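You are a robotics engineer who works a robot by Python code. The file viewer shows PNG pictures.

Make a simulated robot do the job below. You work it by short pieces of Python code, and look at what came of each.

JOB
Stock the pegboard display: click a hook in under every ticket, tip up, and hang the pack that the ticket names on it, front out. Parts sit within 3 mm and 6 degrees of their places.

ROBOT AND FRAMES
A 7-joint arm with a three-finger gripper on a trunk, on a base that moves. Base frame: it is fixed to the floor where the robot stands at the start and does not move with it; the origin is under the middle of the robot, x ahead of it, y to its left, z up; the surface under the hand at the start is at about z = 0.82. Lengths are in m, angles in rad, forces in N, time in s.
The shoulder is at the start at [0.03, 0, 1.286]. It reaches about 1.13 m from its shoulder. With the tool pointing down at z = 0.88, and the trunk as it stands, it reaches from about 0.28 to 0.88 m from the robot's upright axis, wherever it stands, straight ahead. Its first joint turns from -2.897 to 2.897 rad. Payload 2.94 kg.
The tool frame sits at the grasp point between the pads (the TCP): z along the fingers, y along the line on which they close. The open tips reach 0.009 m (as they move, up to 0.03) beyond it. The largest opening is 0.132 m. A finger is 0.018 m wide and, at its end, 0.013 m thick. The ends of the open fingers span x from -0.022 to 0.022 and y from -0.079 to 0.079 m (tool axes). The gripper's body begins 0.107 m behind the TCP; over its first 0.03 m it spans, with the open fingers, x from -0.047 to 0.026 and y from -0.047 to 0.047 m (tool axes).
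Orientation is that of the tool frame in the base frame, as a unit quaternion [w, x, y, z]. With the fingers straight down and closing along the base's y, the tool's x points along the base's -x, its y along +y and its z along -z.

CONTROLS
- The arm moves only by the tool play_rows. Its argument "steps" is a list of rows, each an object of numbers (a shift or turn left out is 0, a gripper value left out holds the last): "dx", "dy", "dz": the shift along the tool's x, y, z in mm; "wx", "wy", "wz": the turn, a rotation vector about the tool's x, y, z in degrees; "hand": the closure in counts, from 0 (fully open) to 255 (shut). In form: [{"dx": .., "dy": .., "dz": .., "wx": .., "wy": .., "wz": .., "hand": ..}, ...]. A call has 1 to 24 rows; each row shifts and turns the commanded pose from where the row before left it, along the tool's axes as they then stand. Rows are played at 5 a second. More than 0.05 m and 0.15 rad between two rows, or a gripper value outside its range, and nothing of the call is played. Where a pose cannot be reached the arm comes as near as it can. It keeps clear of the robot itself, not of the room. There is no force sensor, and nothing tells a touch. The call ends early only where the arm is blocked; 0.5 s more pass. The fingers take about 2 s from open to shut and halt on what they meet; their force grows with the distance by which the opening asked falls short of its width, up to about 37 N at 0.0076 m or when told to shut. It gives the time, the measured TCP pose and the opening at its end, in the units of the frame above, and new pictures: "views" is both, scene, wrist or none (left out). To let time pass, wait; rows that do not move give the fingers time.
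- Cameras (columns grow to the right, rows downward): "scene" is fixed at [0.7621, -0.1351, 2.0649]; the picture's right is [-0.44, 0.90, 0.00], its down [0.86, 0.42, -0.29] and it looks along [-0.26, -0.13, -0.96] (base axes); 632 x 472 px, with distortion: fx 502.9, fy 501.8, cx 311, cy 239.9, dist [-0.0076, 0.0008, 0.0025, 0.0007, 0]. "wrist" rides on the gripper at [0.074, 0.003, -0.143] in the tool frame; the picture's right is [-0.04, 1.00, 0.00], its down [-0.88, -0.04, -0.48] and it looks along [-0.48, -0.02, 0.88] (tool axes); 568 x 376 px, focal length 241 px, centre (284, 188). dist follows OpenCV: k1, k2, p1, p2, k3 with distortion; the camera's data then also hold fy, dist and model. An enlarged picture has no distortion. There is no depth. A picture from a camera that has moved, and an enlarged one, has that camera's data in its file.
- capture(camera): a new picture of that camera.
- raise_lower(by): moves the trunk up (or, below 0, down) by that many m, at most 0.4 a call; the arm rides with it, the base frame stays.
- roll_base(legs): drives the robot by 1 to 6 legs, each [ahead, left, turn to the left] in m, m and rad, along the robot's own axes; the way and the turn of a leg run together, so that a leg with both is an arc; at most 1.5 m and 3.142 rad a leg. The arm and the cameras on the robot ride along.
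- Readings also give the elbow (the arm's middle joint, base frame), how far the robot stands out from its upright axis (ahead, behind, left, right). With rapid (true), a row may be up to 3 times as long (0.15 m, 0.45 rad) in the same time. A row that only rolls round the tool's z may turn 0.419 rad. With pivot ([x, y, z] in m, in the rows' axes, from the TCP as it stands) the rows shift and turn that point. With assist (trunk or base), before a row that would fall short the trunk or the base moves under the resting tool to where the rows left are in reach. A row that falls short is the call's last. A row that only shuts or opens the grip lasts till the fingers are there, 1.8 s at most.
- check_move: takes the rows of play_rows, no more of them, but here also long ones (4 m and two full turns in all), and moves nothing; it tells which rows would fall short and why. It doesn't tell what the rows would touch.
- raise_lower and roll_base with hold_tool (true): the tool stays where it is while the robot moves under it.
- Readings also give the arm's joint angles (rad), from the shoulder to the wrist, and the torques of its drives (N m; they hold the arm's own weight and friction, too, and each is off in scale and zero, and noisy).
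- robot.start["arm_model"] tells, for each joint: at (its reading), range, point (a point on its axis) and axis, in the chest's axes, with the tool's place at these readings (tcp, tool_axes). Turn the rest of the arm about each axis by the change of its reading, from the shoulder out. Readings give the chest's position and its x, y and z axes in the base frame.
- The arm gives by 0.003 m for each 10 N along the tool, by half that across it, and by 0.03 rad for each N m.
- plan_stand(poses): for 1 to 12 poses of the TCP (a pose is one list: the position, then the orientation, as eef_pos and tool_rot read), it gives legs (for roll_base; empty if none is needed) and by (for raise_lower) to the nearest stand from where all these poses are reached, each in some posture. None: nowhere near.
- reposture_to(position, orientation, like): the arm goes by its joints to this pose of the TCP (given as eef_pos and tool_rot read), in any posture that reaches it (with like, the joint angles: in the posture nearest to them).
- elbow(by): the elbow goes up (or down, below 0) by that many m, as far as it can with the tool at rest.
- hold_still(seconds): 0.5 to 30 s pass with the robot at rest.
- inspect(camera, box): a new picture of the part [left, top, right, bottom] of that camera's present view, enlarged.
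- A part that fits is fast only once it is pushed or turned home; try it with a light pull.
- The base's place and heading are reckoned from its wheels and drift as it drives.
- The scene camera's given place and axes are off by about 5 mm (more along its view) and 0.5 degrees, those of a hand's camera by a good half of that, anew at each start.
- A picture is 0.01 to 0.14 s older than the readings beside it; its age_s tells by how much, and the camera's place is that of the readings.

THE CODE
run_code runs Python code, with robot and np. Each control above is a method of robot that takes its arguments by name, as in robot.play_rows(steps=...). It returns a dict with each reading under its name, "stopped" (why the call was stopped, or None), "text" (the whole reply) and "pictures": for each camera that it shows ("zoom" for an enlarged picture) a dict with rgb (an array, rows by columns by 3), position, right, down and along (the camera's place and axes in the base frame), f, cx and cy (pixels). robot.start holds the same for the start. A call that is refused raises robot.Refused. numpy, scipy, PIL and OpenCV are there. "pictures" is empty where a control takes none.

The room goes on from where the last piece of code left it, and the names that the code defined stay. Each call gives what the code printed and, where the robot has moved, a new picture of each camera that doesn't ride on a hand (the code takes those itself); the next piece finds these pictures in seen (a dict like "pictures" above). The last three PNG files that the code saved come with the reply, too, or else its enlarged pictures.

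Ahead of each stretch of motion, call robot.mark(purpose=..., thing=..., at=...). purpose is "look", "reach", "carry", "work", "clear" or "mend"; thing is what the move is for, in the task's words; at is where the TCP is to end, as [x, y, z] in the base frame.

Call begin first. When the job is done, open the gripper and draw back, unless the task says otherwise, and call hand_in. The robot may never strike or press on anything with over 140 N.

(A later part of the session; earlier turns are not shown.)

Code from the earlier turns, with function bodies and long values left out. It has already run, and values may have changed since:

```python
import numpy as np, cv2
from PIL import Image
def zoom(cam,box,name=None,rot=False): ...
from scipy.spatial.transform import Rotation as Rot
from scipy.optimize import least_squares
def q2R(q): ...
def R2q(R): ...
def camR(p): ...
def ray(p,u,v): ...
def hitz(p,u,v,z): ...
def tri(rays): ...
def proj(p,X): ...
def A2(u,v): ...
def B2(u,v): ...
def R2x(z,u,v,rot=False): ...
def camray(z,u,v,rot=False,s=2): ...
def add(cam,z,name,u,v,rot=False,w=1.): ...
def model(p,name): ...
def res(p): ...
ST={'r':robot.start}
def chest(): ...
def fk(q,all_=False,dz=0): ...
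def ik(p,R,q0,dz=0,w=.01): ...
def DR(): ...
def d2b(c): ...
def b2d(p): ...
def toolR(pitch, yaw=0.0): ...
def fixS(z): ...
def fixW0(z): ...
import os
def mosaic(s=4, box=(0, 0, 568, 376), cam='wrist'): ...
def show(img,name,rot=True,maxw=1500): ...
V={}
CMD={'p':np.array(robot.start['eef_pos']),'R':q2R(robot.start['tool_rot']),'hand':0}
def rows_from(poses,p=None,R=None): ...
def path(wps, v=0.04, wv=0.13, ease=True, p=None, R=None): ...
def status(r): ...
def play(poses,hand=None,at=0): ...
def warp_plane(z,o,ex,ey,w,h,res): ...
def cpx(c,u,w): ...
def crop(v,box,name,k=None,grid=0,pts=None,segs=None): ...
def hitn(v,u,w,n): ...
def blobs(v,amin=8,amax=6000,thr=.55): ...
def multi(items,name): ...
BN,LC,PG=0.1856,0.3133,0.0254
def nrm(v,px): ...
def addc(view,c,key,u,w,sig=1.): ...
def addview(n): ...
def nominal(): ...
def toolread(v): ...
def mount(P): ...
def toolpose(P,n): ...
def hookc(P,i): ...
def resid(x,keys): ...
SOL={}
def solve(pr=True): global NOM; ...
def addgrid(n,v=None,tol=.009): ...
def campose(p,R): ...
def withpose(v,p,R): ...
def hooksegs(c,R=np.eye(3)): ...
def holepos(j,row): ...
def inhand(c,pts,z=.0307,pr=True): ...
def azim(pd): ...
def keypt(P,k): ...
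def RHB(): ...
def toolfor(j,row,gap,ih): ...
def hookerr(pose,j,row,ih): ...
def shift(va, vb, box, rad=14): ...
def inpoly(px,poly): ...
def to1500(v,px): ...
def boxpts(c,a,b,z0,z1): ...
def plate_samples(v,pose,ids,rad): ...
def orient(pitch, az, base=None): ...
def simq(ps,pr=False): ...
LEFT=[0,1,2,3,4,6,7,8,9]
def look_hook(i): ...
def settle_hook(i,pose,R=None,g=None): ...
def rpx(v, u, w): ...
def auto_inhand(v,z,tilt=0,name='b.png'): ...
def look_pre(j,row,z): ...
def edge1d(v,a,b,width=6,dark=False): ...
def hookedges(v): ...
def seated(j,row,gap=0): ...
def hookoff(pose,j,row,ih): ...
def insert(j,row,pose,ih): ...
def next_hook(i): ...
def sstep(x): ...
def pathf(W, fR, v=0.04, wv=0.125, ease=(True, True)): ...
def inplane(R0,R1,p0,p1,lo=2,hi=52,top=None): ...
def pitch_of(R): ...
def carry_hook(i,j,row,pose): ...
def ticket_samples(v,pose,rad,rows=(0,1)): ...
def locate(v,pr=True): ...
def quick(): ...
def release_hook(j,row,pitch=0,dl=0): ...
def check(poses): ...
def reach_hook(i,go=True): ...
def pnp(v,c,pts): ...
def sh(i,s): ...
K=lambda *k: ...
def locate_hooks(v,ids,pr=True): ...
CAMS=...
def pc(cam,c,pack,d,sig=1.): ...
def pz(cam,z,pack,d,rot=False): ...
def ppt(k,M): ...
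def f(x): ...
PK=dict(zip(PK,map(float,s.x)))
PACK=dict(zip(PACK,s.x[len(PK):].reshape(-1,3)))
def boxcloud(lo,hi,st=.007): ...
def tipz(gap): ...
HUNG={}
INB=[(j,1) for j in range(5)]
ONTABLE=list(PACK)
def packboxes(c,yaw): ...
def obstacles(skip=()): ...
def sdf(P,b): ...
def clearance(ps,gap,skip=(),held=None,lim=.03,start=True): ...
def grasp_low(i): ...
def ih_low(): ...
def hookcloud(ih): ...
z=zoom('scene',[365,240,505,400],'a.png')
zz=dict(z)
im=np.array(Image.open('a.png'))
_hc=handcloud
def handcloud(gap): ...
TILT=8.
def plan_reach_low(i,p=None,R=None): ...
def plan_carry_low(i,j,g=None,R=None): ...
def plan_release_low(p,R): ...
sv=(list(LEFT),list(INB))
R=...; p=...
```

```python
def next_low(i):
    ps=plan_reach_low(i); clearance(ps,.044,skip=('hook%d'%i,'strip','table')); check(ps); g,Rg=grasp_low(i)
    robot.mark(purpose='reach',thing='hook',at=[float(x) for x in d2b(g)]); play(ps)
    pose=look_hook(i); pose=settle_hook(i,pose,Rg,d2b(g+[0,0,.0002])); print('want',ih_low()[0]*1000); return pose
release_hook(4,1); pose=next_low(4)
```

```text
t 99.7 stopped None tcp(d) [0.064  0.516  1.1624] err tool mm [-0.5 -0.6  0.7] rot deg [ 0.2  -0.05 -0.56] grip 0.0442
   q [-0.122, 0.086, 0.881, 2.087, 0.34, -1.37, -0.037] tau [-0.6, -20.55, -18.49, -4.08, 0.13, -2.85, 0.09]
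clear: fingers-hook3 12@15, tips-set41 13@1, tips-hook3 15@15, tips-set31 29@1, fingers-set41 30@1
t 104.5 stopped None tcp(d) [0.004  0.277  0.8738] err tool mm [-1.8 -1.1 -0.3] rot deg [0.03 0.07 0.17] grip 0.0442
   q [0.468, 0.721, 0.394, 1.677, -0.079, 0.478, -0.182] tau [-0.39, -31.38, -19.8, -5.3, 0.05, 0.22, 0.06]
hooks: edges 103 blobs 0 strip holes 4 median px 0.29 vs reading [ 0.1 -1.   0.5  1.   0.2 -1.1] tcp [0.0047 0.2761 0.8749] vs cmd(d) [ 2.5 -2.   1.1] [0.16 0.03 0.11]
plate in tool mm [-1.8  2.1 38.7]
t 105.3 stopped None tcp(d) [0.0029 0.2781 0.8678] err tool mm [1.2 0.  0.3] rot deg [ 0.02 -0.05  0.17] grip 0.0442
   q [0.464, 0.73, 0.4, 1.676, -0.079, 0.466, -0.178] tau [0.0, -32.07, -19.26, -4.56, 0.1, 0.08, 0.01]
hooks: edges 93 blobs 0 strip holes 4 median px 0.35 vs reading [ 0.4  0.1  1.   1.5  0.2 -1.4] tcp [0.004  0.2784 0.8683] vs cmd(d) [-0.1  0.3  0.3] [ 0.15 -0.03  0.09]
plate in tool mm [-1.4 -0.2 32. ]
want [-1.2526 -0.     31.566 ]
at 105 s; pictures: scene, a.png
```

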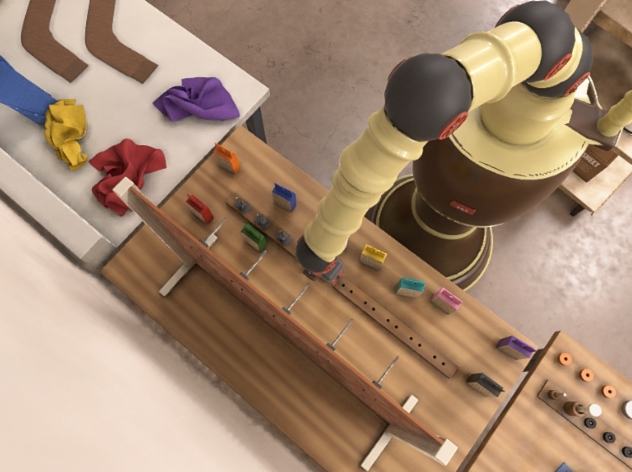

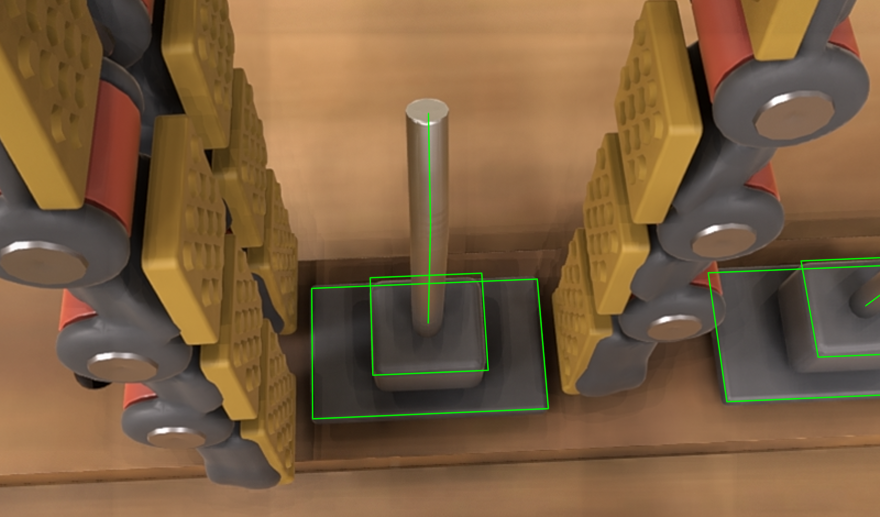

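```python
def tool2r(X):
    mp,mR=mount(SOL); c=(np.atleast_2d(X)-mp)@mR; return np.array([1135,751])-964.4*c[:,:2]/c[:,2:]
_a=np.arctan2(SOL['tn'],SOL['tz']-SOL['kz']); TIPH=np.array([SOL['tn'],0,SOL['tz']]); TIPD=np.array([np.sin(_a),0,np.cos(_a)])
HP=np.array([TIPH-.006*TIPD,TIPH+.0023*np.array([-np.cos(_a),0,np.sin(_a)]),[-.009,-SOL['pw'],0],[-SOL['ph'],-.0155,-.003]])
def hookpred(ih):
    u=tool2r(HP@ih[1].T+ih[0]); return np.array([u[0,0],u[1,1],u[2,0],u[3,1]]),u
def hookmeas(v,ih):
    _,u=hookpred(ih); x,y=u[0]
    l=edge1d(v,(x-34,y),(x-8,y))[0]; r=edge1d(v,(x+34,y),(x+8,y))[0]; c=(l+r)/2
    t=edge1d(v,(c-1,u[1,1]+22),(c-1,u[1,1]-18),3,'first')[1]
    b=edge1d(v,(u[3,0],u[3,1]-14),(u[3,0],u[3,1]+20),10,True)[1]; e=edge1d(v,(u[2,0]-14,b-8),(u[2,0]+20,b-8),2,True)[0]
    return np.array([c,t,e,b])
ihref=auto_inhand(V['pre11'],.0303); HB=hookmeas(V['pre11'],ihref)-hookpred(ihref)[0]; print('bias',HB)
def inhand2(v,ih0,name='b.png'):
    m=hookmeas(v,ih0)-HB
    def mk(x): return ih0[0]+x[:3],Rot.from_rotvec(x[3:]).as_matrix()@ih0[1]
    s=least_squares(lambda x:np.r_[hookpred(mk(x))[0]-m,x[2]/.0004,x[3]/.01,x[5]/.01],np.zeros(6),x_scale=.001); ih=mk(s.x)
    print('in hand',(ih[0]*1000).round(2),'change mm',(s.x[:3]*1000).round(2),'deg',np.degrees(s.x[3:]).round(2))
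    mp,mR=mount(SOL); segs=[]
    for sg in hooksegs(ih[0],ih[1]):
        cc=(sg-mp)@mR; segs.append(np.array([v['cx'],v['cy']])+v['f']*cc[:,:2]/cc[:,2:])
    H,W=v['rgb'].shape[:2]; a=np.array([W-1,H-1])-rpx(v,900,540); b=np.array([W-1,H-1])-rpx(v,1400,1000)
    crop(v,(*a,*b),name,k=1.3*964.4/v['f'],segs=segs); return ih
def carry_low(i,j,pose):
    ih0=(pose[1].T@(d2b(hookc(SOL,i))-pose[0])*[1,0,1],pose[1].T@DR()); g=b2d(CMD['p']); R=CMD['R'].copy()
    LEFT.remove(i); ps=plan_carry_low(i,j,g,R); clearance(ps[3:],.018,skip=('board',),held=hookcloud(ih0),start=False); check(ps)
    play([[d2b(g),R,255],[d2b(g),R,None]])
    if not .016<ST['r']['grip_width']<.020: raise RuntimeError('grip')
    robot.mark(purpose='carry',thing='hook',at=[float(x) for x in toolfor(j,0,0,ih0)[0]]); play(ps)
    v=mosaic(4,(0,90,568,275)); V['pre%d0'%j]=v; pose=locate(v); ih=inhand2(v,ih0); hookerr(pose,j,0,ih); show(v,'a.png',maxw=1200); return pose,ih
pose,IH=carry_low(4,4,pose)
```

```text
edge shifts [-0.1  3.6  0.5  2.5  0.3]
in hand mm [ 0.12 -0.06 30.3 ] deg [ 0.07 -0.3  -0.02] [-0.   0.   0.  -0.  -0.   0.1 -0. ]
bias [-0.2607 -0.3922  1.1584  1.8611]
clear: 
t 106.7 stopped None tcp(d) [0.0029 0.2782 0.868 ] err tool mm [1.2 0.1 0.1] rot deg [0.03 0.07 0.17] grip 0.0177
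   q [0.464, 0.73, 0.4, 1.674, -0.077, 0.468, -0.182] tau [-0.72, -30.6, -17.76, -3.12, 0.12, 0.54, 0.1]
t 111.5 stopped None tcp(d) [0.1321 0.5167 0.9713] err tool mm [ 0.8  0.2 -0.9] rot deg [ 0.27  0.14 -0.11] grip 0.0177
   q [-0.063, 0.642, 0.925, 1.648, 0.278, -1.504, 0.019] tau [-0.05, -28.46, -17.14, -1.69, 0.1, -2.76, 0.04]
locate edges 42 blobs 7 med px 0.4 vs reading [-1.5  0.5 -0.4  1.7  0.2  2.3] tcp [0.1312 0.5173 0.971 ] vs cmd(d) [-2.   0.8 -0.9] [0.39 0.12 0.01]
in hand [-0.71  0.   32.05] change mm [ 0.73  0.   -0.  ] deg [ 0.04 -0.22 -0.  ]
hook: gap 19.6, left 0.6, up -1.4 mm rot(n,l,z) deg [-0.12 -0.06 -0.26]
at 112 s; pictures: scene, b.png, a.png
```

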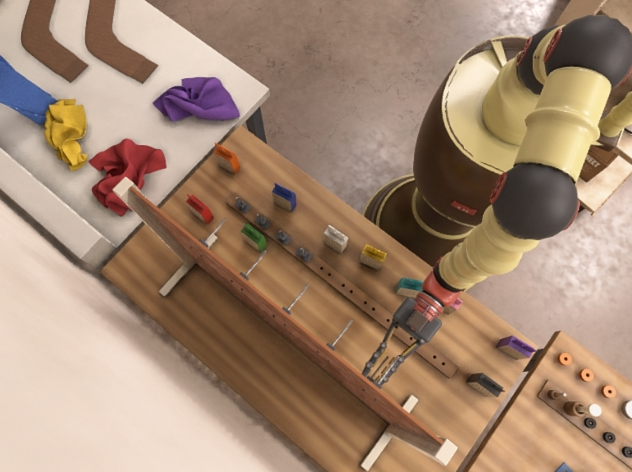

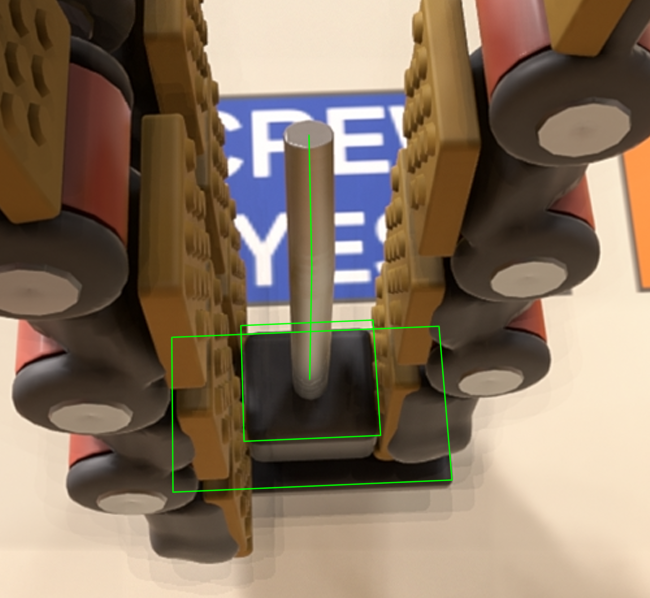

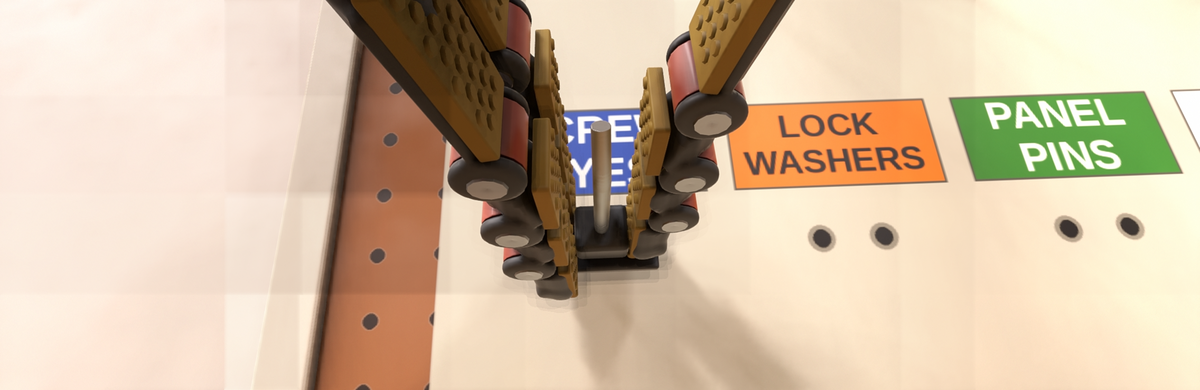

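```python
insert(4,0,pose,IH)
```

```text
t 112.3 stopped None tcp(d) [0.1376 0.5176 0.9743] err tool mm [-1.6  1.1 -0.5] rot deg [-0.17 -0.14 -0.38] grip 0.0177
   q [-0.052, 0.641, 0.918, 1.644, 0.258, -1.492, 0.014] tau [-0.57, -28.55, -17.44, -2.19, 0.23, -2.72, 0.04]
locate edges 39 blobs 9 med px 0.41 vs reading [-0.6 -0.7 -1.  -1.4  0.6  3.5] tcp [0.1374 0.5161 0.9726] vs cmd(d) [-0.4 -0.4 -0. ] [-0.23 -0.07 -0.19]
hook: gap 13.4, left -0.3, up 0.2 mm rot(n,l,z) deg [-0.15 -0.07  0.26]
t 114.0 stopped None tcp(d) [0.1501 0.516  0.9737] err tool mm [  1.1  -0.6 -14.7] rot deg [-0.18  0.04 -0.23] grip 0.0177
   q [-0.042, 0.665, 0.897, 1.606, 0.25, -1.452, 0.007] tau [3.02, -33.14, -29.17, -14.65, 0.44, -1.71, -0.01]
locate edges 33 blobs 7 med px 0.36 vs reading [-1.2  0.5 -0.9 -0.2  1.4  1.8] tcp [0.1498 0.5166 0.9727] vs cmd(d) [-15.    0.    0.1] [-0.15  0.07 -0.06]
hook: gap 1.0, left 0.1, up 0.2 mm rot(n,l,z) deg [-0.04  0.07  0.15]
t 114.9 stopped None tcp(d) [0.15   0.5161 0.9736] err tool mm [-1.4 -0.5  3.4] rot deg [-0.18  0.04 -0.23] grip 0.0177
   q [-0.047, 0.649, 0.909, 1.62, 0.255, -1.47, 0.01] tau [0.43, -27.86, -16.02, -1.61, 0.47, -2.41, 0.16]
locate edges 35 blobs 8 med px 0.4 vs reading [-1.3  0.5 -0.9  0.2  0.4  2.1] tcp [0.1498 0.5166 0.9727] vs cmd(d) [3.3 0.  0. ] [-0.11 -0.01 -0.05]
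hook: gap 1.0, left 0.1, up 0.2 mm rot(n,l,z) deg [-0.03 -0.01  0.12]
at 115 s; pictures: scene, a.png
```

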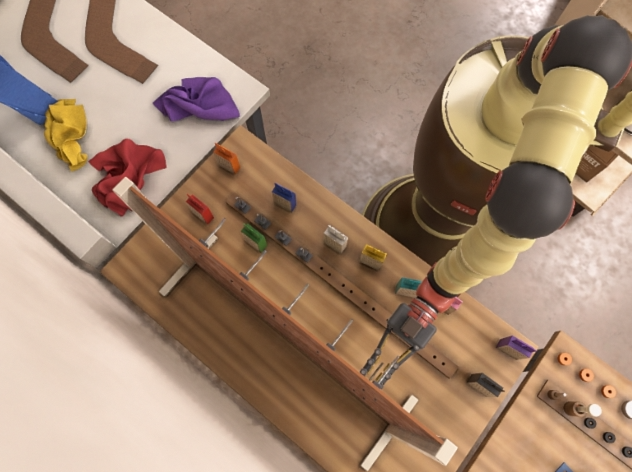

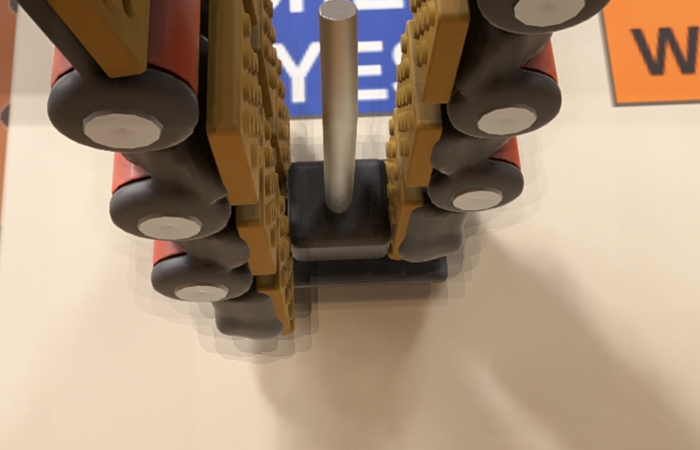

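```python
def release_low(j):
    INB.append((j,0)); ps=[[CMD['p'].copy(),CMD['R'].copy(),170]]+plan_release_low(CMD['p'],CMD['R']); check(ps)
    robot.mark(purpose='clear',thing='hook',at=[float(x) for x in ps[-1][0]]); play(ps)
release_low(4); pose=next_low(3)
```

```text
t 117.2 stopped None tcp(d) [0.093  0.5163 1.0345] err tool mm [-2.2 -0.3  0.7] rot deg [-0.36 -0.01  0.12] grip 0.0439
   q [-0.075, 0.347, 0.855, 1.934, 0.281, -1.222, 0.005] tau [-0.35, -24.74, -17.77, -2.83, 0.18, -2.74, 0.14]
clear: fingers-hook2 12@15, tips-hook2 15@15, wrist-set11 25@14, tips-set40 27@0
t 122.0 stopped None tcp(d) [0.0034 0.2082 0.8721] err tool mm [-1.6  0.   1.4] rot deg [-0.09 -0.03  0.04] grip 0.0439
   q [0.586, 0.733, 0.419, 1.6, -0.094, 0.515, -0.29] tau [-0.27, -33.0, -20.28, -5.2, -0.03, 0.05, 0.05]
hooks: edges 98 blobs 0 strip holes 4 median px 0.33 vs reading [ 1.1 -1.   1.1 -0.1  0.  -0.3] tcp [0.0043 0.2073 0.8734] vs cmd(d) [ 2.2 -0.9 -0.4] [-0.1  -0.13  0.08]
plate in tool mm [-1.7  0.8 37.1]
t 122.8 stopped None tcp(d) [0.0025 0.2105 0.868 ] err tool mm [1.5 2.3 0.2] rot deg [-0.09 -0.03  0.04] grip 0.0439
   q [0.585, 0.742, 0.422, 1.593, -0.094, 0.508, -0.286] tau [-0.07, -32.93, -20.13, -4.98, 0.09, 0.07, -0.03]
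hooks: edges 94 blobs 0 strip holes 4 median px 0.35 vs reading [ 0.3 -1.2  0.6 -1.7  0.  -0.3] tcp [0.0039 0.209  0.8681] vs cmd(d) [-0.2  0.8  0.1] [-0.16 -0.13  0.06]
plate in tool mm [-1.4 -0.8 31.9]
want [-1.2526 -0.     31.566 ]
at 123 s; pictures: scene, a.png
```

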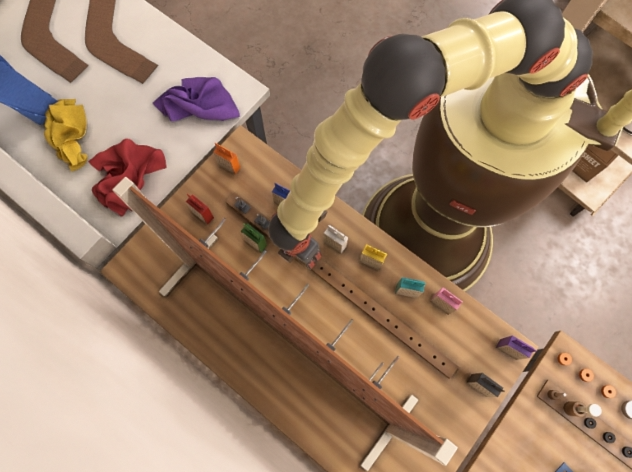

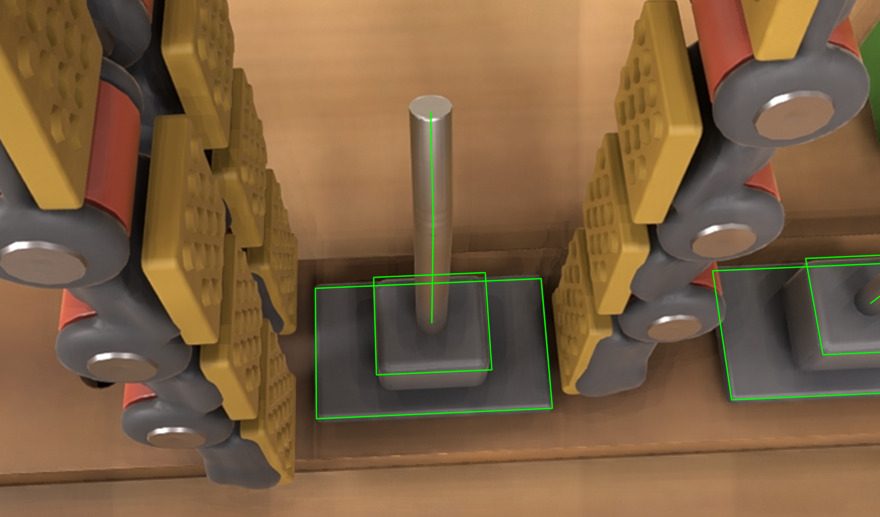

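```python
pose,IH=carry_low(3,3,pose)
```

```text
clear: camera-teal 23@12
t 124.4 stopped None tcp(d) [0.0023 0.2108 0.8685] err tool mm [ 1.8  2.6 -0.3] rot deg [-0.31 -0.12 -0.2 ] grip 0.018
   q [0.585, 0.742, 0.421, 1.592, -0.093, 0.513, -0.293] tau [-0.4, -31.72, -19.27, -4.8, 0.15, 0.09, -0.01]
t 129.2 stopped None tcp(d) [0.1324 0.4159 0.9736] err tool mm [-1.5  1.  -0.9] rot deg [-0.01  0.26  0.27] grip 0.018
   q [0.213, 0.576, 1.016, 1.625, -0.002, -1.508, 0.005] tau [0.08, -26.79, -17.04, -2.51, 0.06, -2.92, 0.05]
locate edges 55 blobs 7 med px 0.37 vs reading [-1.8 -0.1 -0.4  0.9  0.5  0.9] tcp [0.1312 0.4164 0.9717] vs cmd(d) [-2.   1.5 -0.3] [0.06 0.22 0.32]
in hand [-0.58 -0.09 31.88] change mm [ 0.81 -0.09 -0.01] deg [ 0.26 -0.27 -0.02]
hook: gap 19.8, left 1.3, up -0.9 mm rot(n,l,z) deg [ 0.18  0.08 -0.51]
at 129 s; pictures: scene, b.png, a.png
```

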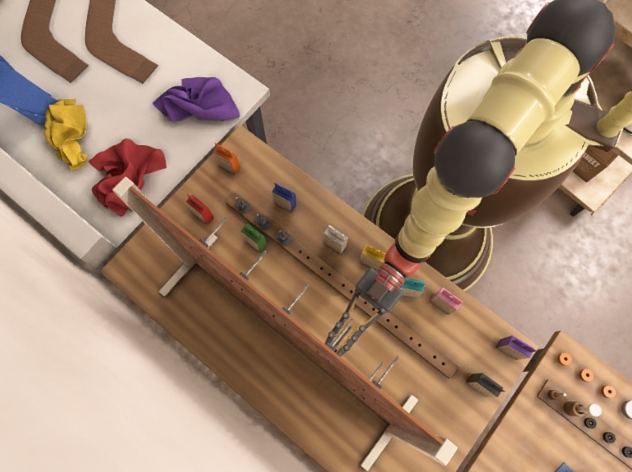

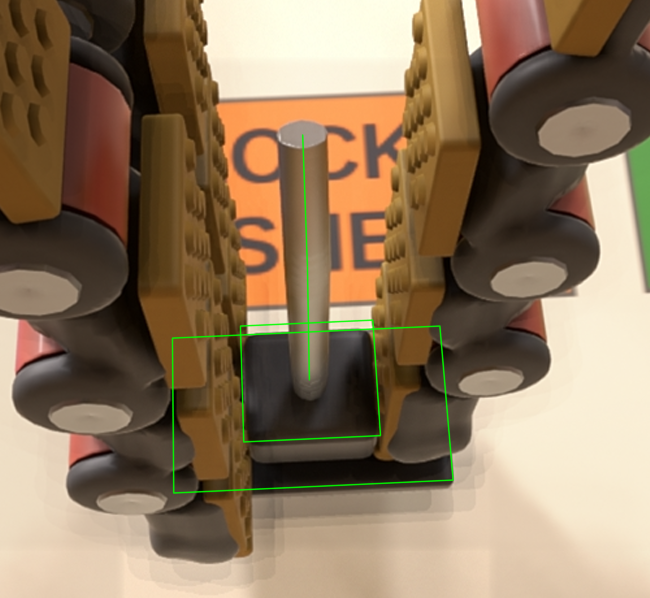

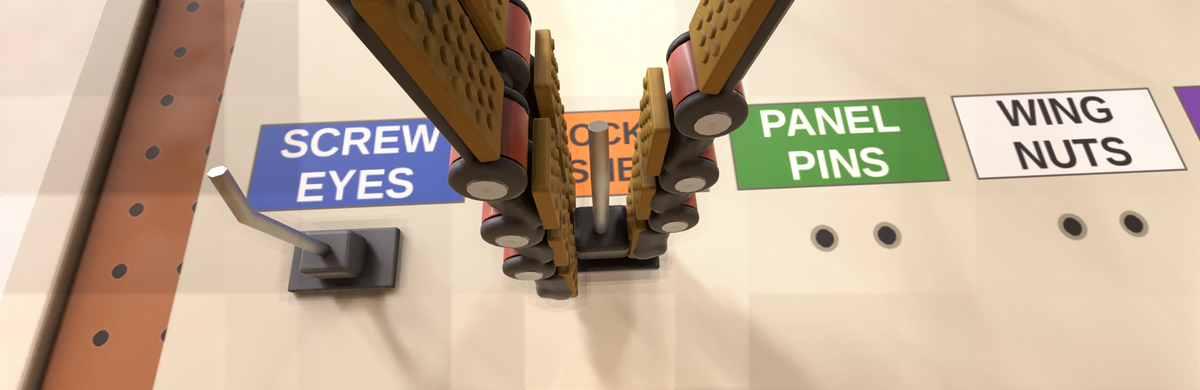

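```python
insert(3,0,pose,IH); release_low(3); pose=next_low(2)
```

```text
t 130.2 stopped None tcp(d) [0.1377 0.4148 0.9736] err tool mm [-0.8  0.  -0.4] rot deg [ 0.12 -0.24 -0.28] grip 0.018
   q [0.223, 0.579, 1.009, 1.613, -0.021, -1.499, -0.003] tau [0.16, -27.65, -17.52, -2.45, 0.04, -2.74, 0.06]
locate edges 50 blobs 8 med px 0.37 vs reading [-1.   0.5 -1.1 -0.5  2.   0.3] tcp [0.1377 0.415  0.9723] vs cmd(d) [-0.3  0.3 -0.4] [ 0.06 -0.17 -0.22]
hook: gap 13.3, left 0.2, up -0.2 mm rot(n,l,z) deg [-0.23 -0.17 -0.03]
t 131.8 stopped None tcp(d) [0.1513 0.4146 0.9741] err tool mm [  0.6  -0.  -13.7] rot deg [0.01 0.12 0.09] grip 0.018
   q [0.222, 0.599, 0.986, 1.581, -0.019, -1.452, 0.003] tau [-0.72, -32.27, -29.06, -14.22, -0.32, -1.75, 0.08]
locate edges 48 blobs 7 med px 0.35 vs reading [-1.4  0.7 -0.9 -1.   0.3  2.1] tcp [0.1498 0.415  0.9728] vs cmd(d) [-15.1   0.2   0.1] [0.05 0.12 0.2 ]
hook: gap 1.2, left 0.2, up 0.1 mm rot(n,l,z) deg [ 0.19  0.12 -0.07]
t 132.8 stopped None tcp(d) [0.1513 0.4146 0.9742] err tool mm [-2.1 -0.2  4.6] rot deg [-0.16  0.04  0.08] grip 0.018
   q [0.223, 0.583, 0.997, 1.599, -0.023, -1.47, 0.003] tau [-0.42, -27.08, -15.33, -0.45, 0.18, -2.86, 0.06]
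locate edges 46 blobs 6 med px 0.32 vs reading [-1.4  0.6 -1.  -0.2  0.6  2.2] tcp [0.1498 0.415  0.9728] vs cmd(d) [3.3 0.2 0. ] [-0.01  0.09  0.2 ]
hook: gap 1.2, left 0.2, up 0.1 mm rot(n,l,z) deg [ 0.2   0.1  -0.02]
t 135.1 stopped None tcp(d) [0.0928 0.4164 1.0325] err tool mm [-0.2  1.6  1.3] rot deg [-0.46  0.12 -0.24] grip 0.044
   q [0.223, 0.279, 0.932, 1.923, -0.021, -1.216, 0.0] tau [0.13, -23.73, -17.85, -3.02, 0.04, -2.71, 0.14]
clear: fingers-hook1 12@15, tips-hook1 15@15, fingers-green 23@15, tips-set30 27@0, wrist-set01 30@14
t 139.6 stopped None tcp(d) [0.0042 0.1372 0.8757] err tool mm [-1.9 -1.1 -2.2] rot deg [ 0.06  0.07 -0.17] grip 0.044
   q [0.691, 0.738, 0.459, 1.473, -0.113, 0.595, -0.387] tau [-0.4, -33.22, -21.26, -6.41, -0.02, 0.24, 0.06]
hooks: edges 78 blobs 0 strip holes 4 median px 0.41 vs reading [ 1.2 -0.6  0.1 -0.3 -0.  -1.5] tcp [0.0063 0.1375 0.8757] vs cmd(d) [ 4.2 -0.7  2. ] [ 0.    0.15 -0.32]
plate in tool mm [-0.3  0.7 39.8]
t 140.2 stopped None tcp(d) [0.0015 0.1387 0.8671] err tool mm [2.5 0.4 1.2] rot deg [ 0.23 -0.07  0.41] grip 0.044
   q [0.691, 0.747, 0.466, 1.473, -0.122, 0.576, -0.37] tau [0.32, -34.19, -21.22, -6.32, 0.0, 0.07, 0.02]
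hooks: edges 71 blobs 0 strip holes 4 median px 0.41 vs reading [ 1.6 -0.3  0.6 -2.8  0.  -6.8] tcp [0.0034 0.1384 0.8683] vs cmd(d) [-0.7  0.1  0.3] [ 0.07 -0.04 -0.03]
plate in tool mm [-2.  -0.1 32. ]
want [-1.2526 -0.     31.566 ]
at 140 s; pictures: scene, a.png
```

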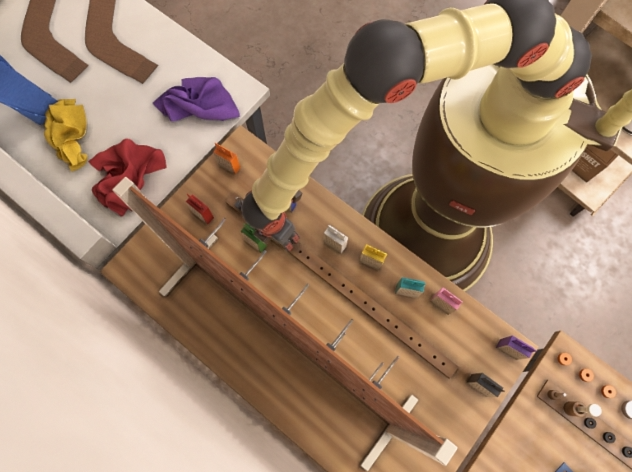

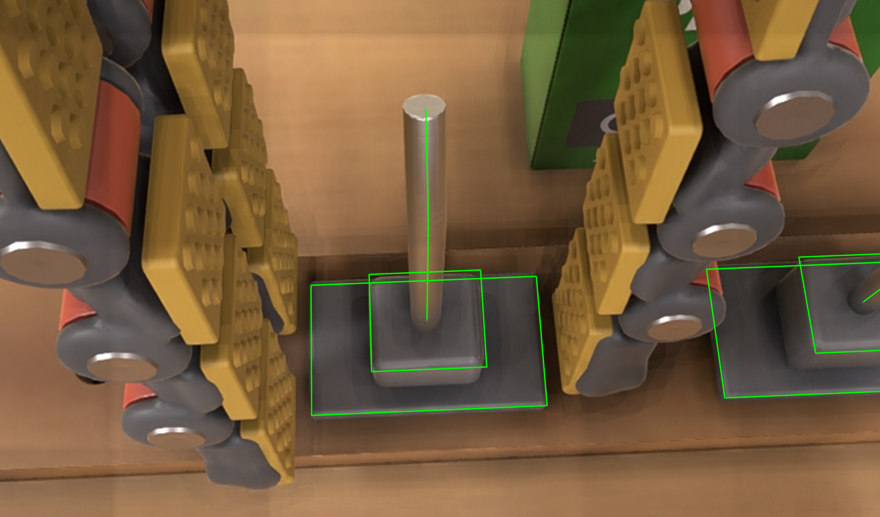

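```python
pose,IH=carry_low(2,2,pose); os.remove('a.png')
```

```text
clear: camera-white 25@13, wrist-yellow 29@15, camera-yellow 30@12
t 141.7 stopped None tcp(d) [0.0035 0.1406 0.8695] err tool mm [ 0.8  2.3 -1.5] rot deg [-0.38 -0.47  0.25] grip 0.0282
   q [0.695, 0.747, 0.464, 1.473, -0.099, 0.578, -0.394] tau [5.0, -33.49, -21.26, -6.89, -1.11, -0.39, -0.08]
Traceback (most recent call last):
  File "code60", line 2, in <module>
    pose,IH=carry_low(2,2,pose); os.remove('a.png')
            ~~~~~~~~~^^^^^^^^^^
  File "code55", line 29, in carry_low
    if not .016<ST['r']['grip_width']<.020: raise RuntimeError('grip')
                                            ^^^^^^^^^^^^^^^^^^^^^^^^^^
RuntimeError: grip
at 142 s; pictures: scene
```

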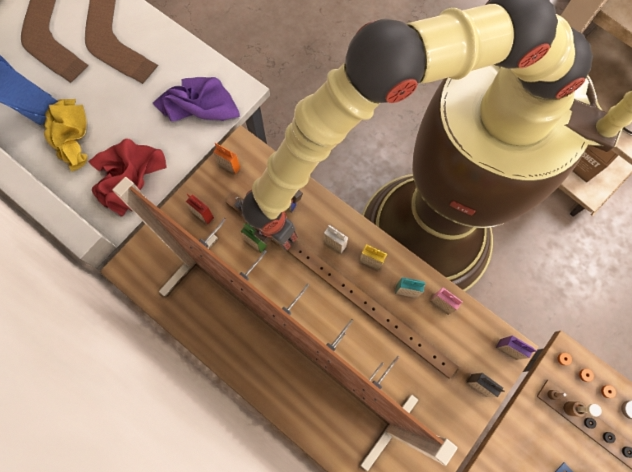

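```python
v=mosaic(4,(0,95,568,280)); V['cur']=v; p2=locate_hooks(v,[0,1]); print((p2[1].T@(d2b(hookc(SOL,2))-p2[0])*1000).round(1))
vv=withpose(v,*p2); segs=[proj(vv,d2b(s)) for k in (1,2) for s in hooksegs(hookc(SOL,k))]
crop(v,(850,150,1550,640),'a.png',k=2,segs=segs); crop(v,(850,150,1550,640),'b.png',k=2)
z=zoom('scene',[235,205,320,270],'c.png')
```

```text
hooks: edges 54 blobs 0 strip holes 4 median px 0.36 vs reading [ 0.7 -0.3 -0.2 -3.6 -0.  -1.8] tcp [0.0045 0.1409 0.8692] vs cmd(d) [0.4 2.6 1.2] [-0.61 -0.39  0.08]
[-0.8 -3.  33. ]
at 142 s; pictures: a.png, b.png, c.png
```

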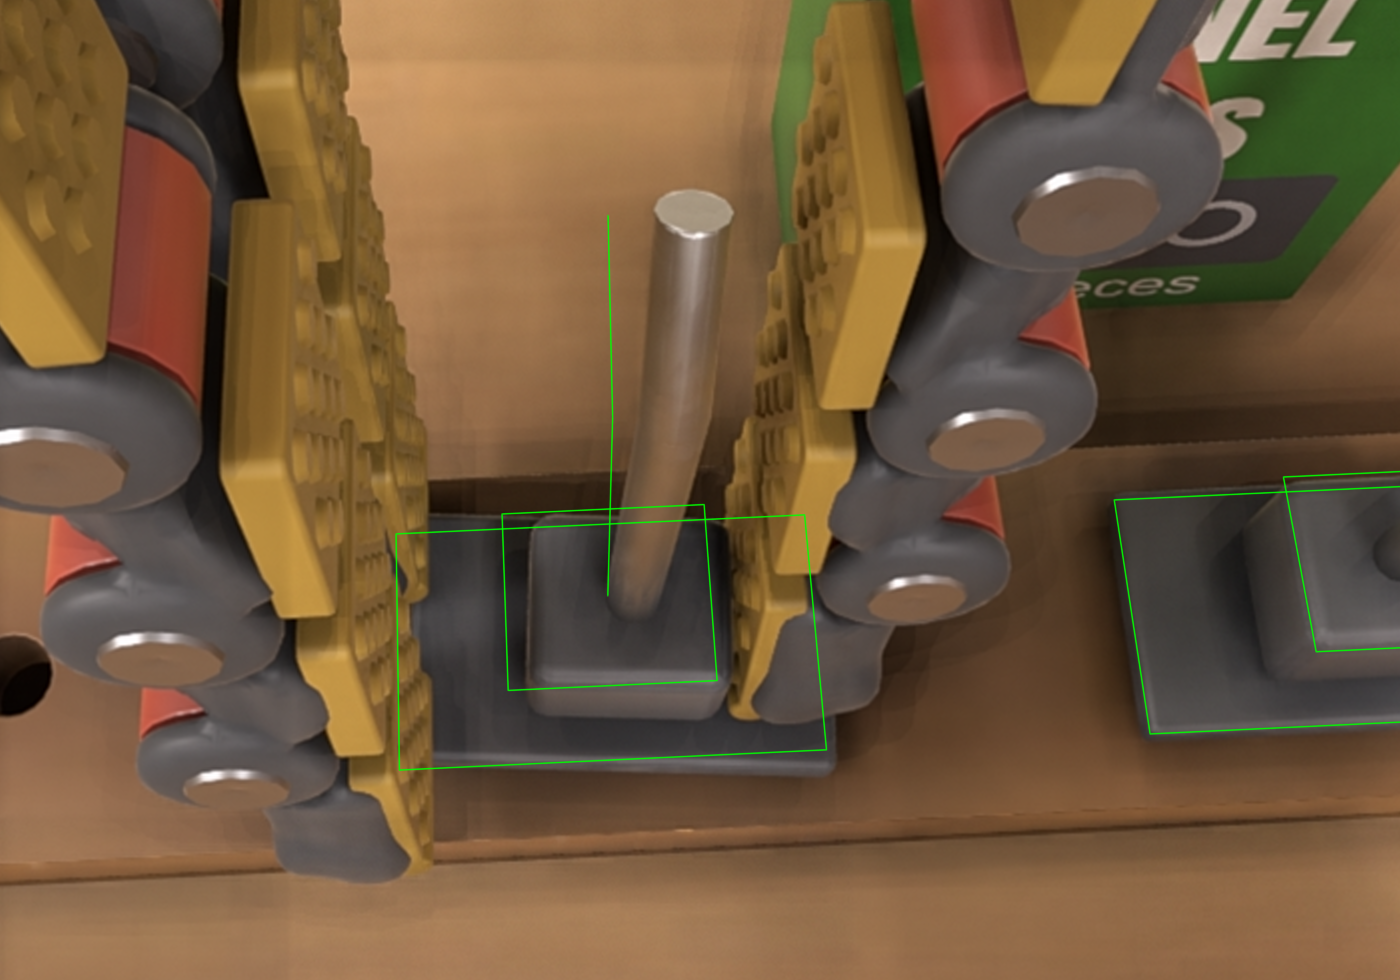

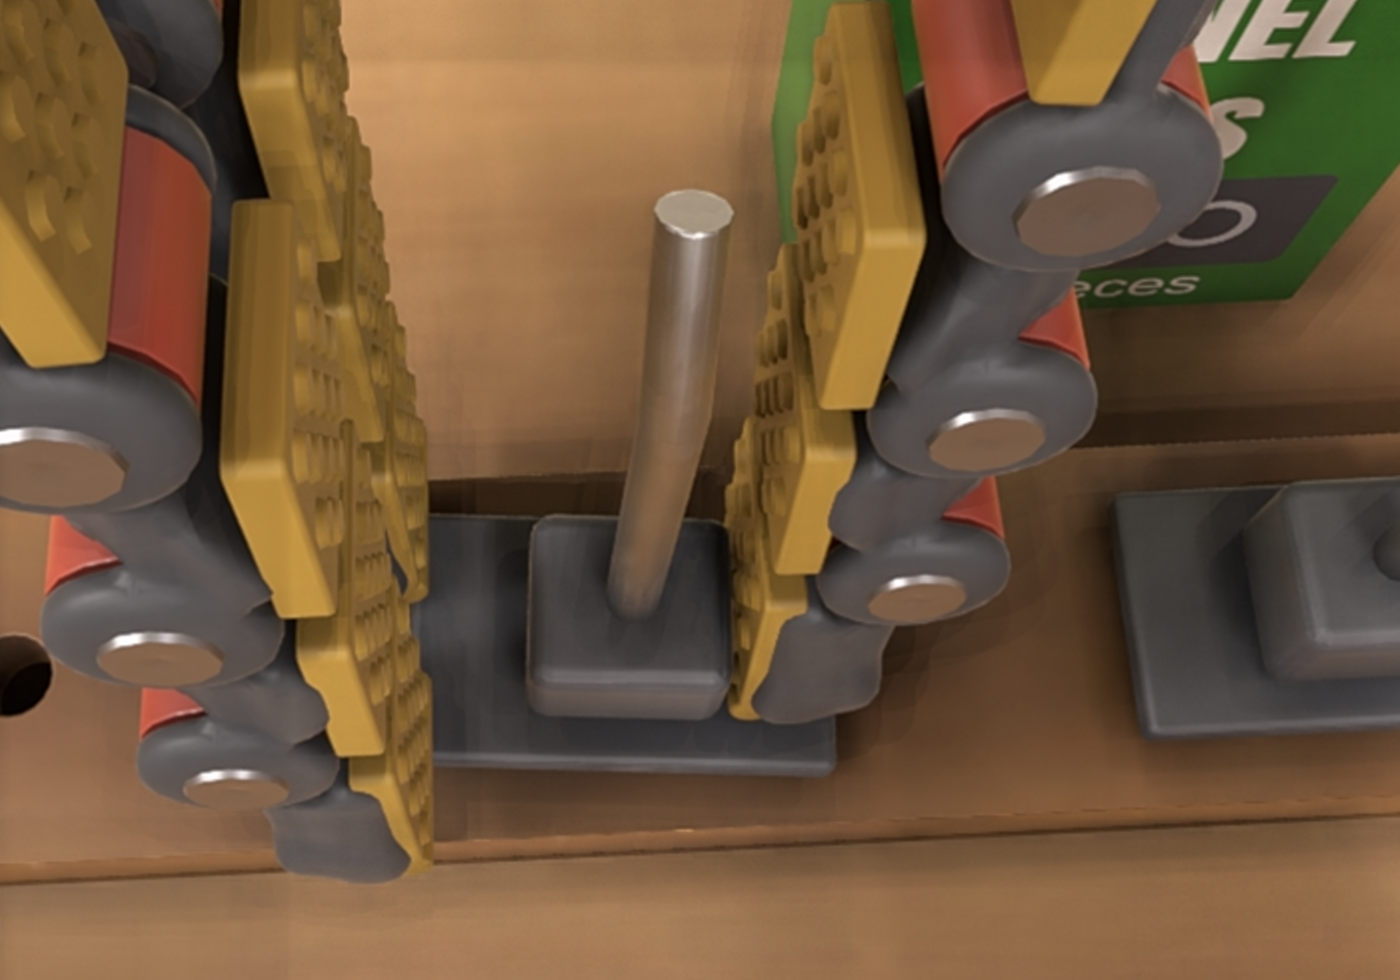

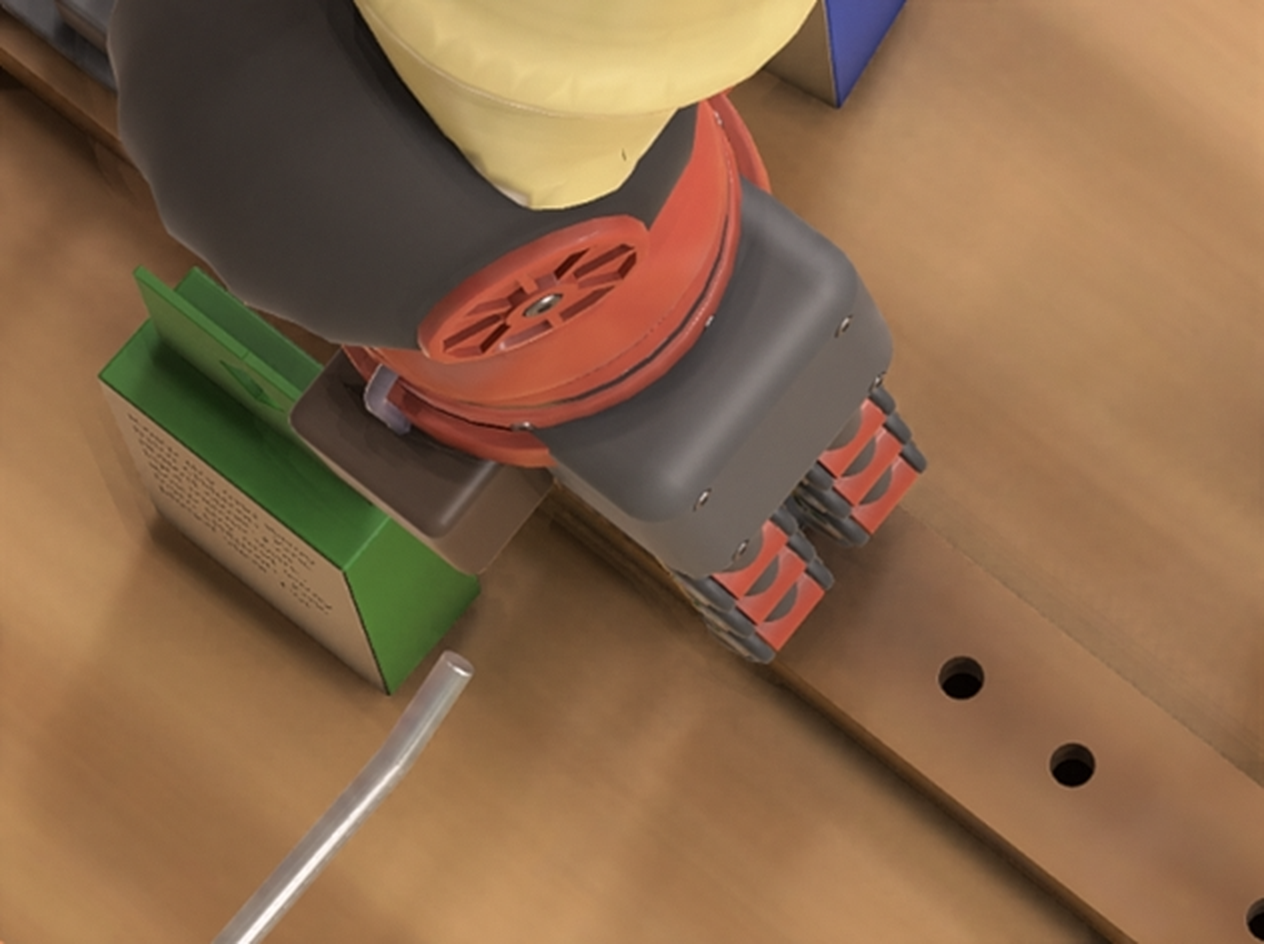

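```python
LEFT.append(2)
_gl=grasp_low
def grasp_low(i):
    g,R=_gl(i); return g-DR().T@R[:,2]*.002,R
g,Rg=grasp_low(2)
robot.mark(purpose='mend',thing='hook',at=[float(x) for x in d2b(g)])
play([[CMD['p'].copy(),CMD['R'].copy(),175],[d2b(g+[.0005,0,0]),Rg,None],[d2b(g+[.0005,0,0]),Rg,None],[d2b(g+[.0005,0,0]),Rg,None]])
pose=look_hook(2); print('want',ih_low()[0]*1000)
```

```text
t 143.0 stopped None tcp(d) [0.0031 0.138  0.8687] err tool mm [ 1.6 -0.2  1.3] rot deg [ 0.36 -0.08  0.19] grip 0.0419
   q [0.691, 0.745, 0.466, 1.473, -0.122, 0.576, -0.37] tau [-0.18, -33.35, -21.3, -6.24, 0.06, 0.08, 0.06]
hooks: edges 65 blobs 0 strip holes 4 median px 0.42 vs reading [ 0.7 -1.   0.3 -0.4 -0.1 -0.6] tcp [0.0044 0.1382 0.8692] vs cmd(d) [-0.5 -0.1 -0.5] [ 0.32 -0.09  0.18]
plate in tool mm [-1.1  0.3 33.1]
want [-1.2526  0.     33.566 ]
at 143 s; pictures: scene, a.png
```

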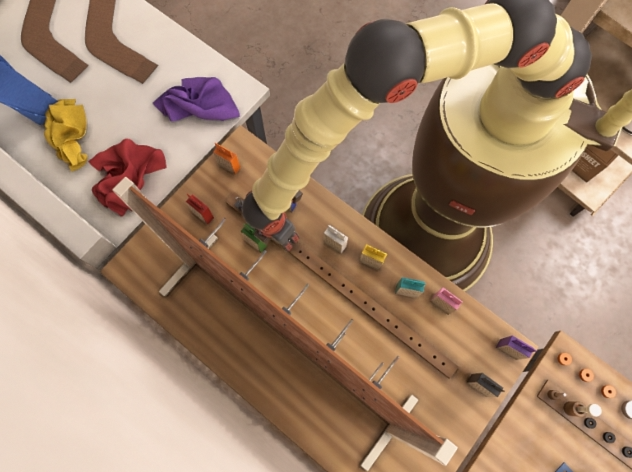

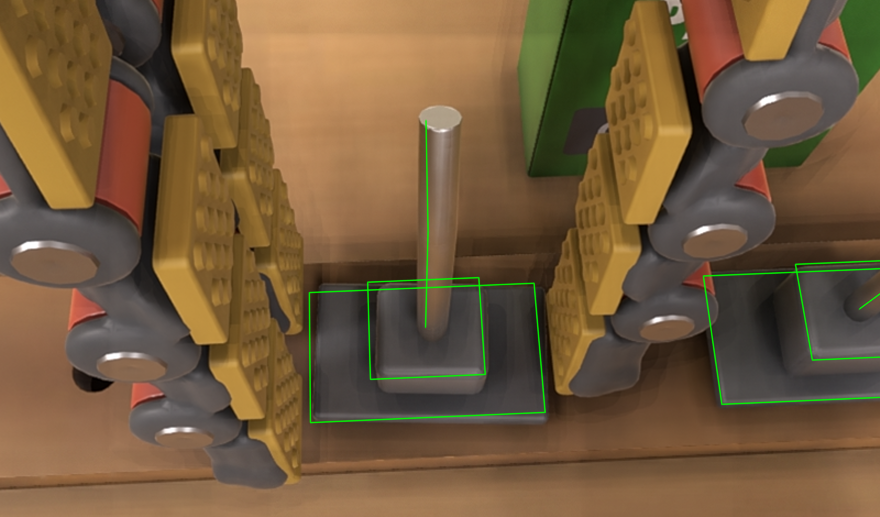

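```python
play([[CMD['p']+[0,0,.0008],CMD['R'].copy(),185]])
pose=look_hook(2)
pose,IH=carry_low(2,2,pose); os.remove('a.png')
```

```text
t 144.0 stopped None tcp(d) [0.003  0.1392 0.8701] err tool mm [1.8 1.  0.7] rot deg [ 0.01 -0.05  0.28] grip 0.0359
   q [0.691, 0.742, 0.466, 1.475, -0.115, 0.579, -0.377] tau [-0.55, -33.65, -21.14, -6.2, -0.03, 0.25, 0.05]
hooks: edges 65 blobs 0 strip holes 4 median px 0.43 vs reading [ 1.1 -1.7 -0.4 -0.6 -0.1 -1.5] tcp [0.0042 0.1382 0.8702] vs cmd(d) [-0.7 -0.  -0.3] [ 0.03 -0.12  0.17]
plate in tool mm [-1.4  0.  34. ]
clear: camera-white 24@13, camera-yellow 28@12, wrist-yellow 29@15
t 145.3 stopped None tcp(d) [0.0028 0.1388 0.8702] err tool mm [2.  0.5 0.6] rot deg [-0.1  -0.04  0.27] grip 0.018
   q [0.693, 0.744, 0.464, 1.473, -0.115, 0.581, -0.377] tau [-0.13, -33.7, -21.28, -6.28, 0.05, 0.12, 0.06]
t 149.6 stopped None tcp(d) [0.1312 0.3132 0.9724] err tool mm [-0.2 -0.1  0. ] rot deg [-0.15 -0.09 -0.03] grip 0.018
   q [0.496, 0.553, 1.059, 1.559, -0.286, -1.466, -0.009] tau [-0.02, -26.87, -17.98, -2.98, 0.02, -2.75, 0.08]
locate edges 69 blobs 4 med px 0.26 vs reading [-2.2  0.8 -0.5  0.8  0.4  1.3] tcp [0.1285 0.3133 0.9711] vs cmd(d) [-2.7 -0.  -1.1] [-0.04 -0.03  0.08]
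in hand [-1.65 -0.15 33.99] change mm [-0.25 -0.15 -0.02] deg [ 0.52 -0.29 -0.03]
hook: gap 20.2, left -0.2, up -0.6 mm rot(n,l,z) deg [-0.18 -0.2  -0.43]
at 150 s; pictures: scene, b.png
```

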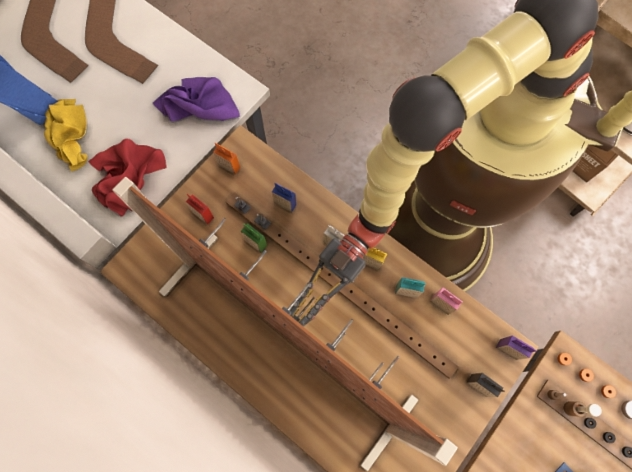

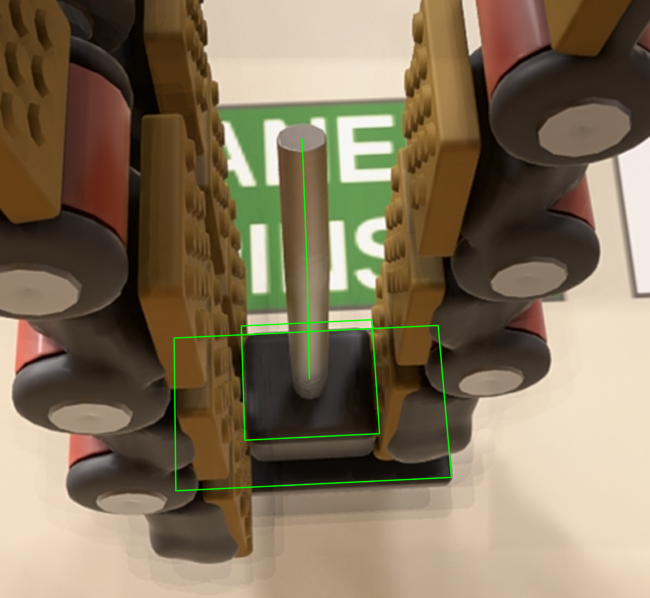

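```python
insert(2,0,pose,IH); release_low(2); pose=next_low(1)
```

```text
t 151.3 stopped None tcp(d) [0.1492 0.3137 0.9736] err tool mm [  0.3   0.6 -13.6] rot deg [ 0.25 -0.17 -0.16] grip 0.018
   q [0.478, 0.579, 1.031, 1.515, -0.272, -1.415, 0.005] tau [-4.17, -30.89, -27.85, -13.43, -0.01, -1.45, 0.18]
locate edges 57 blobs 4 med px 0.22 vs reading [-2.3  0.  -1.5 -0.5  1.2  0.6] tcp [0.1481 0.3133 0.972 ] vs cmd(d) [-14.7   0.1   0. ] [ 0.25 -0.11 -0.12]
hook: gap 0.7, left -0.0, up 0.2 mm rot(n,l,z) deg [-0.15 -0.11 -0.23]
t 152.2 stopped None tcp(d) [0.1492 0.3137 0.9736] err tool mm [-2.2  0.5  4.2] rot deg [ 0.34 -0.25 -0.23] grip 0.018
   q [0.483, 0.565, 1.04, 1.529, -0.278, -1.433, 0.002] tau [-0.07, -25.57, -14.96, -1.0, -0.24, -1.8, 0.05]
locate edges 57 blobs 4 med px 0.19 vs reading [-2.2  0.  -1.5 -0.1  1.3  1.1] tcp [0.1481 0.3133 0.9719] vs cmd(d) [ 3.3  0.2 -0. ] [ 0.31 -0.18 -0.14]
hook: gap 0.6, left -0.0, up 0.2 mm rot(n,l,z) deg [-0.18 -0.18 -0.29]
t 154.5 stopped None tcp(d) [0.0915 0.3145 1.0328] err tool mm [-1.4  1.4  1.3] rot deg [-0.   -0.09  0.03] grip 0.044
   q [0.517, 0.257, 0.981, 1.857, -0.312, -1.183, 0.016] tau [0.26, -23.72, -18.37, -3.33, 0.05, -2.73, 0.12]
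clear: fingers-green 10@15, fingers-hook0 14@15, tips-hook0 15@15, tips-green 17@14, tips-set20 26@0
t 158.5 stopped None tcp(d) [0.0039 0.0688 0.8777] err tool mm [-1.2  0.3 -2.2] rot deg [ 0.03 -0.05  0.05] grip 0.044
   q [0.789, 0.784, 0.456, 1.361, -0.124, 0.654, -0.475] tau [0.38, -34.79, -22.58, -7.55, 0.1, 0.17, -0.01]
hooks: edges 61 blobs 0 strip holes 4 median px 0.82 vs reading [ 0.6 -0.4 -0.6  0.2  0.1 -1.6] tcp [0.0046 0.0689 0.8763] vs cmd(d) [2.1 0.3 0.6] [ 0.09 -0.09  0.01]
plate in tool mm [-2.  -0.3 40.1]
t 159.3 stopped None tcp(d) [0.0046 0.0694 0.8695] err tool mm [-0.2  0.9  0.4] rot deg [ 0.03 -0.05  0.05] grip 0.044
   q [0.789, 0.794, 0.459, 1.354, -0.124, 0.648, -0.473] tau [-0.07, -35.51, -22.04, -7.09, -0.05, 0.06, 0.03]
hooks: edges 48 blobs 0 strip holes 4 median px 0.52 vs reading [ 0.4 -1.2  1.1  0.1  0.1 -1.2] tcp [0.0047 0.0686 0.87  ] vs cmd(d) [0.3 0.1 0.1] [ 0.09 -0.06  0.04]
plate in tool mm [-1.  -0.  33.9]
want [-1.2526  0.     33.566 ]
at 159 s; pictures: scene, a.png
```

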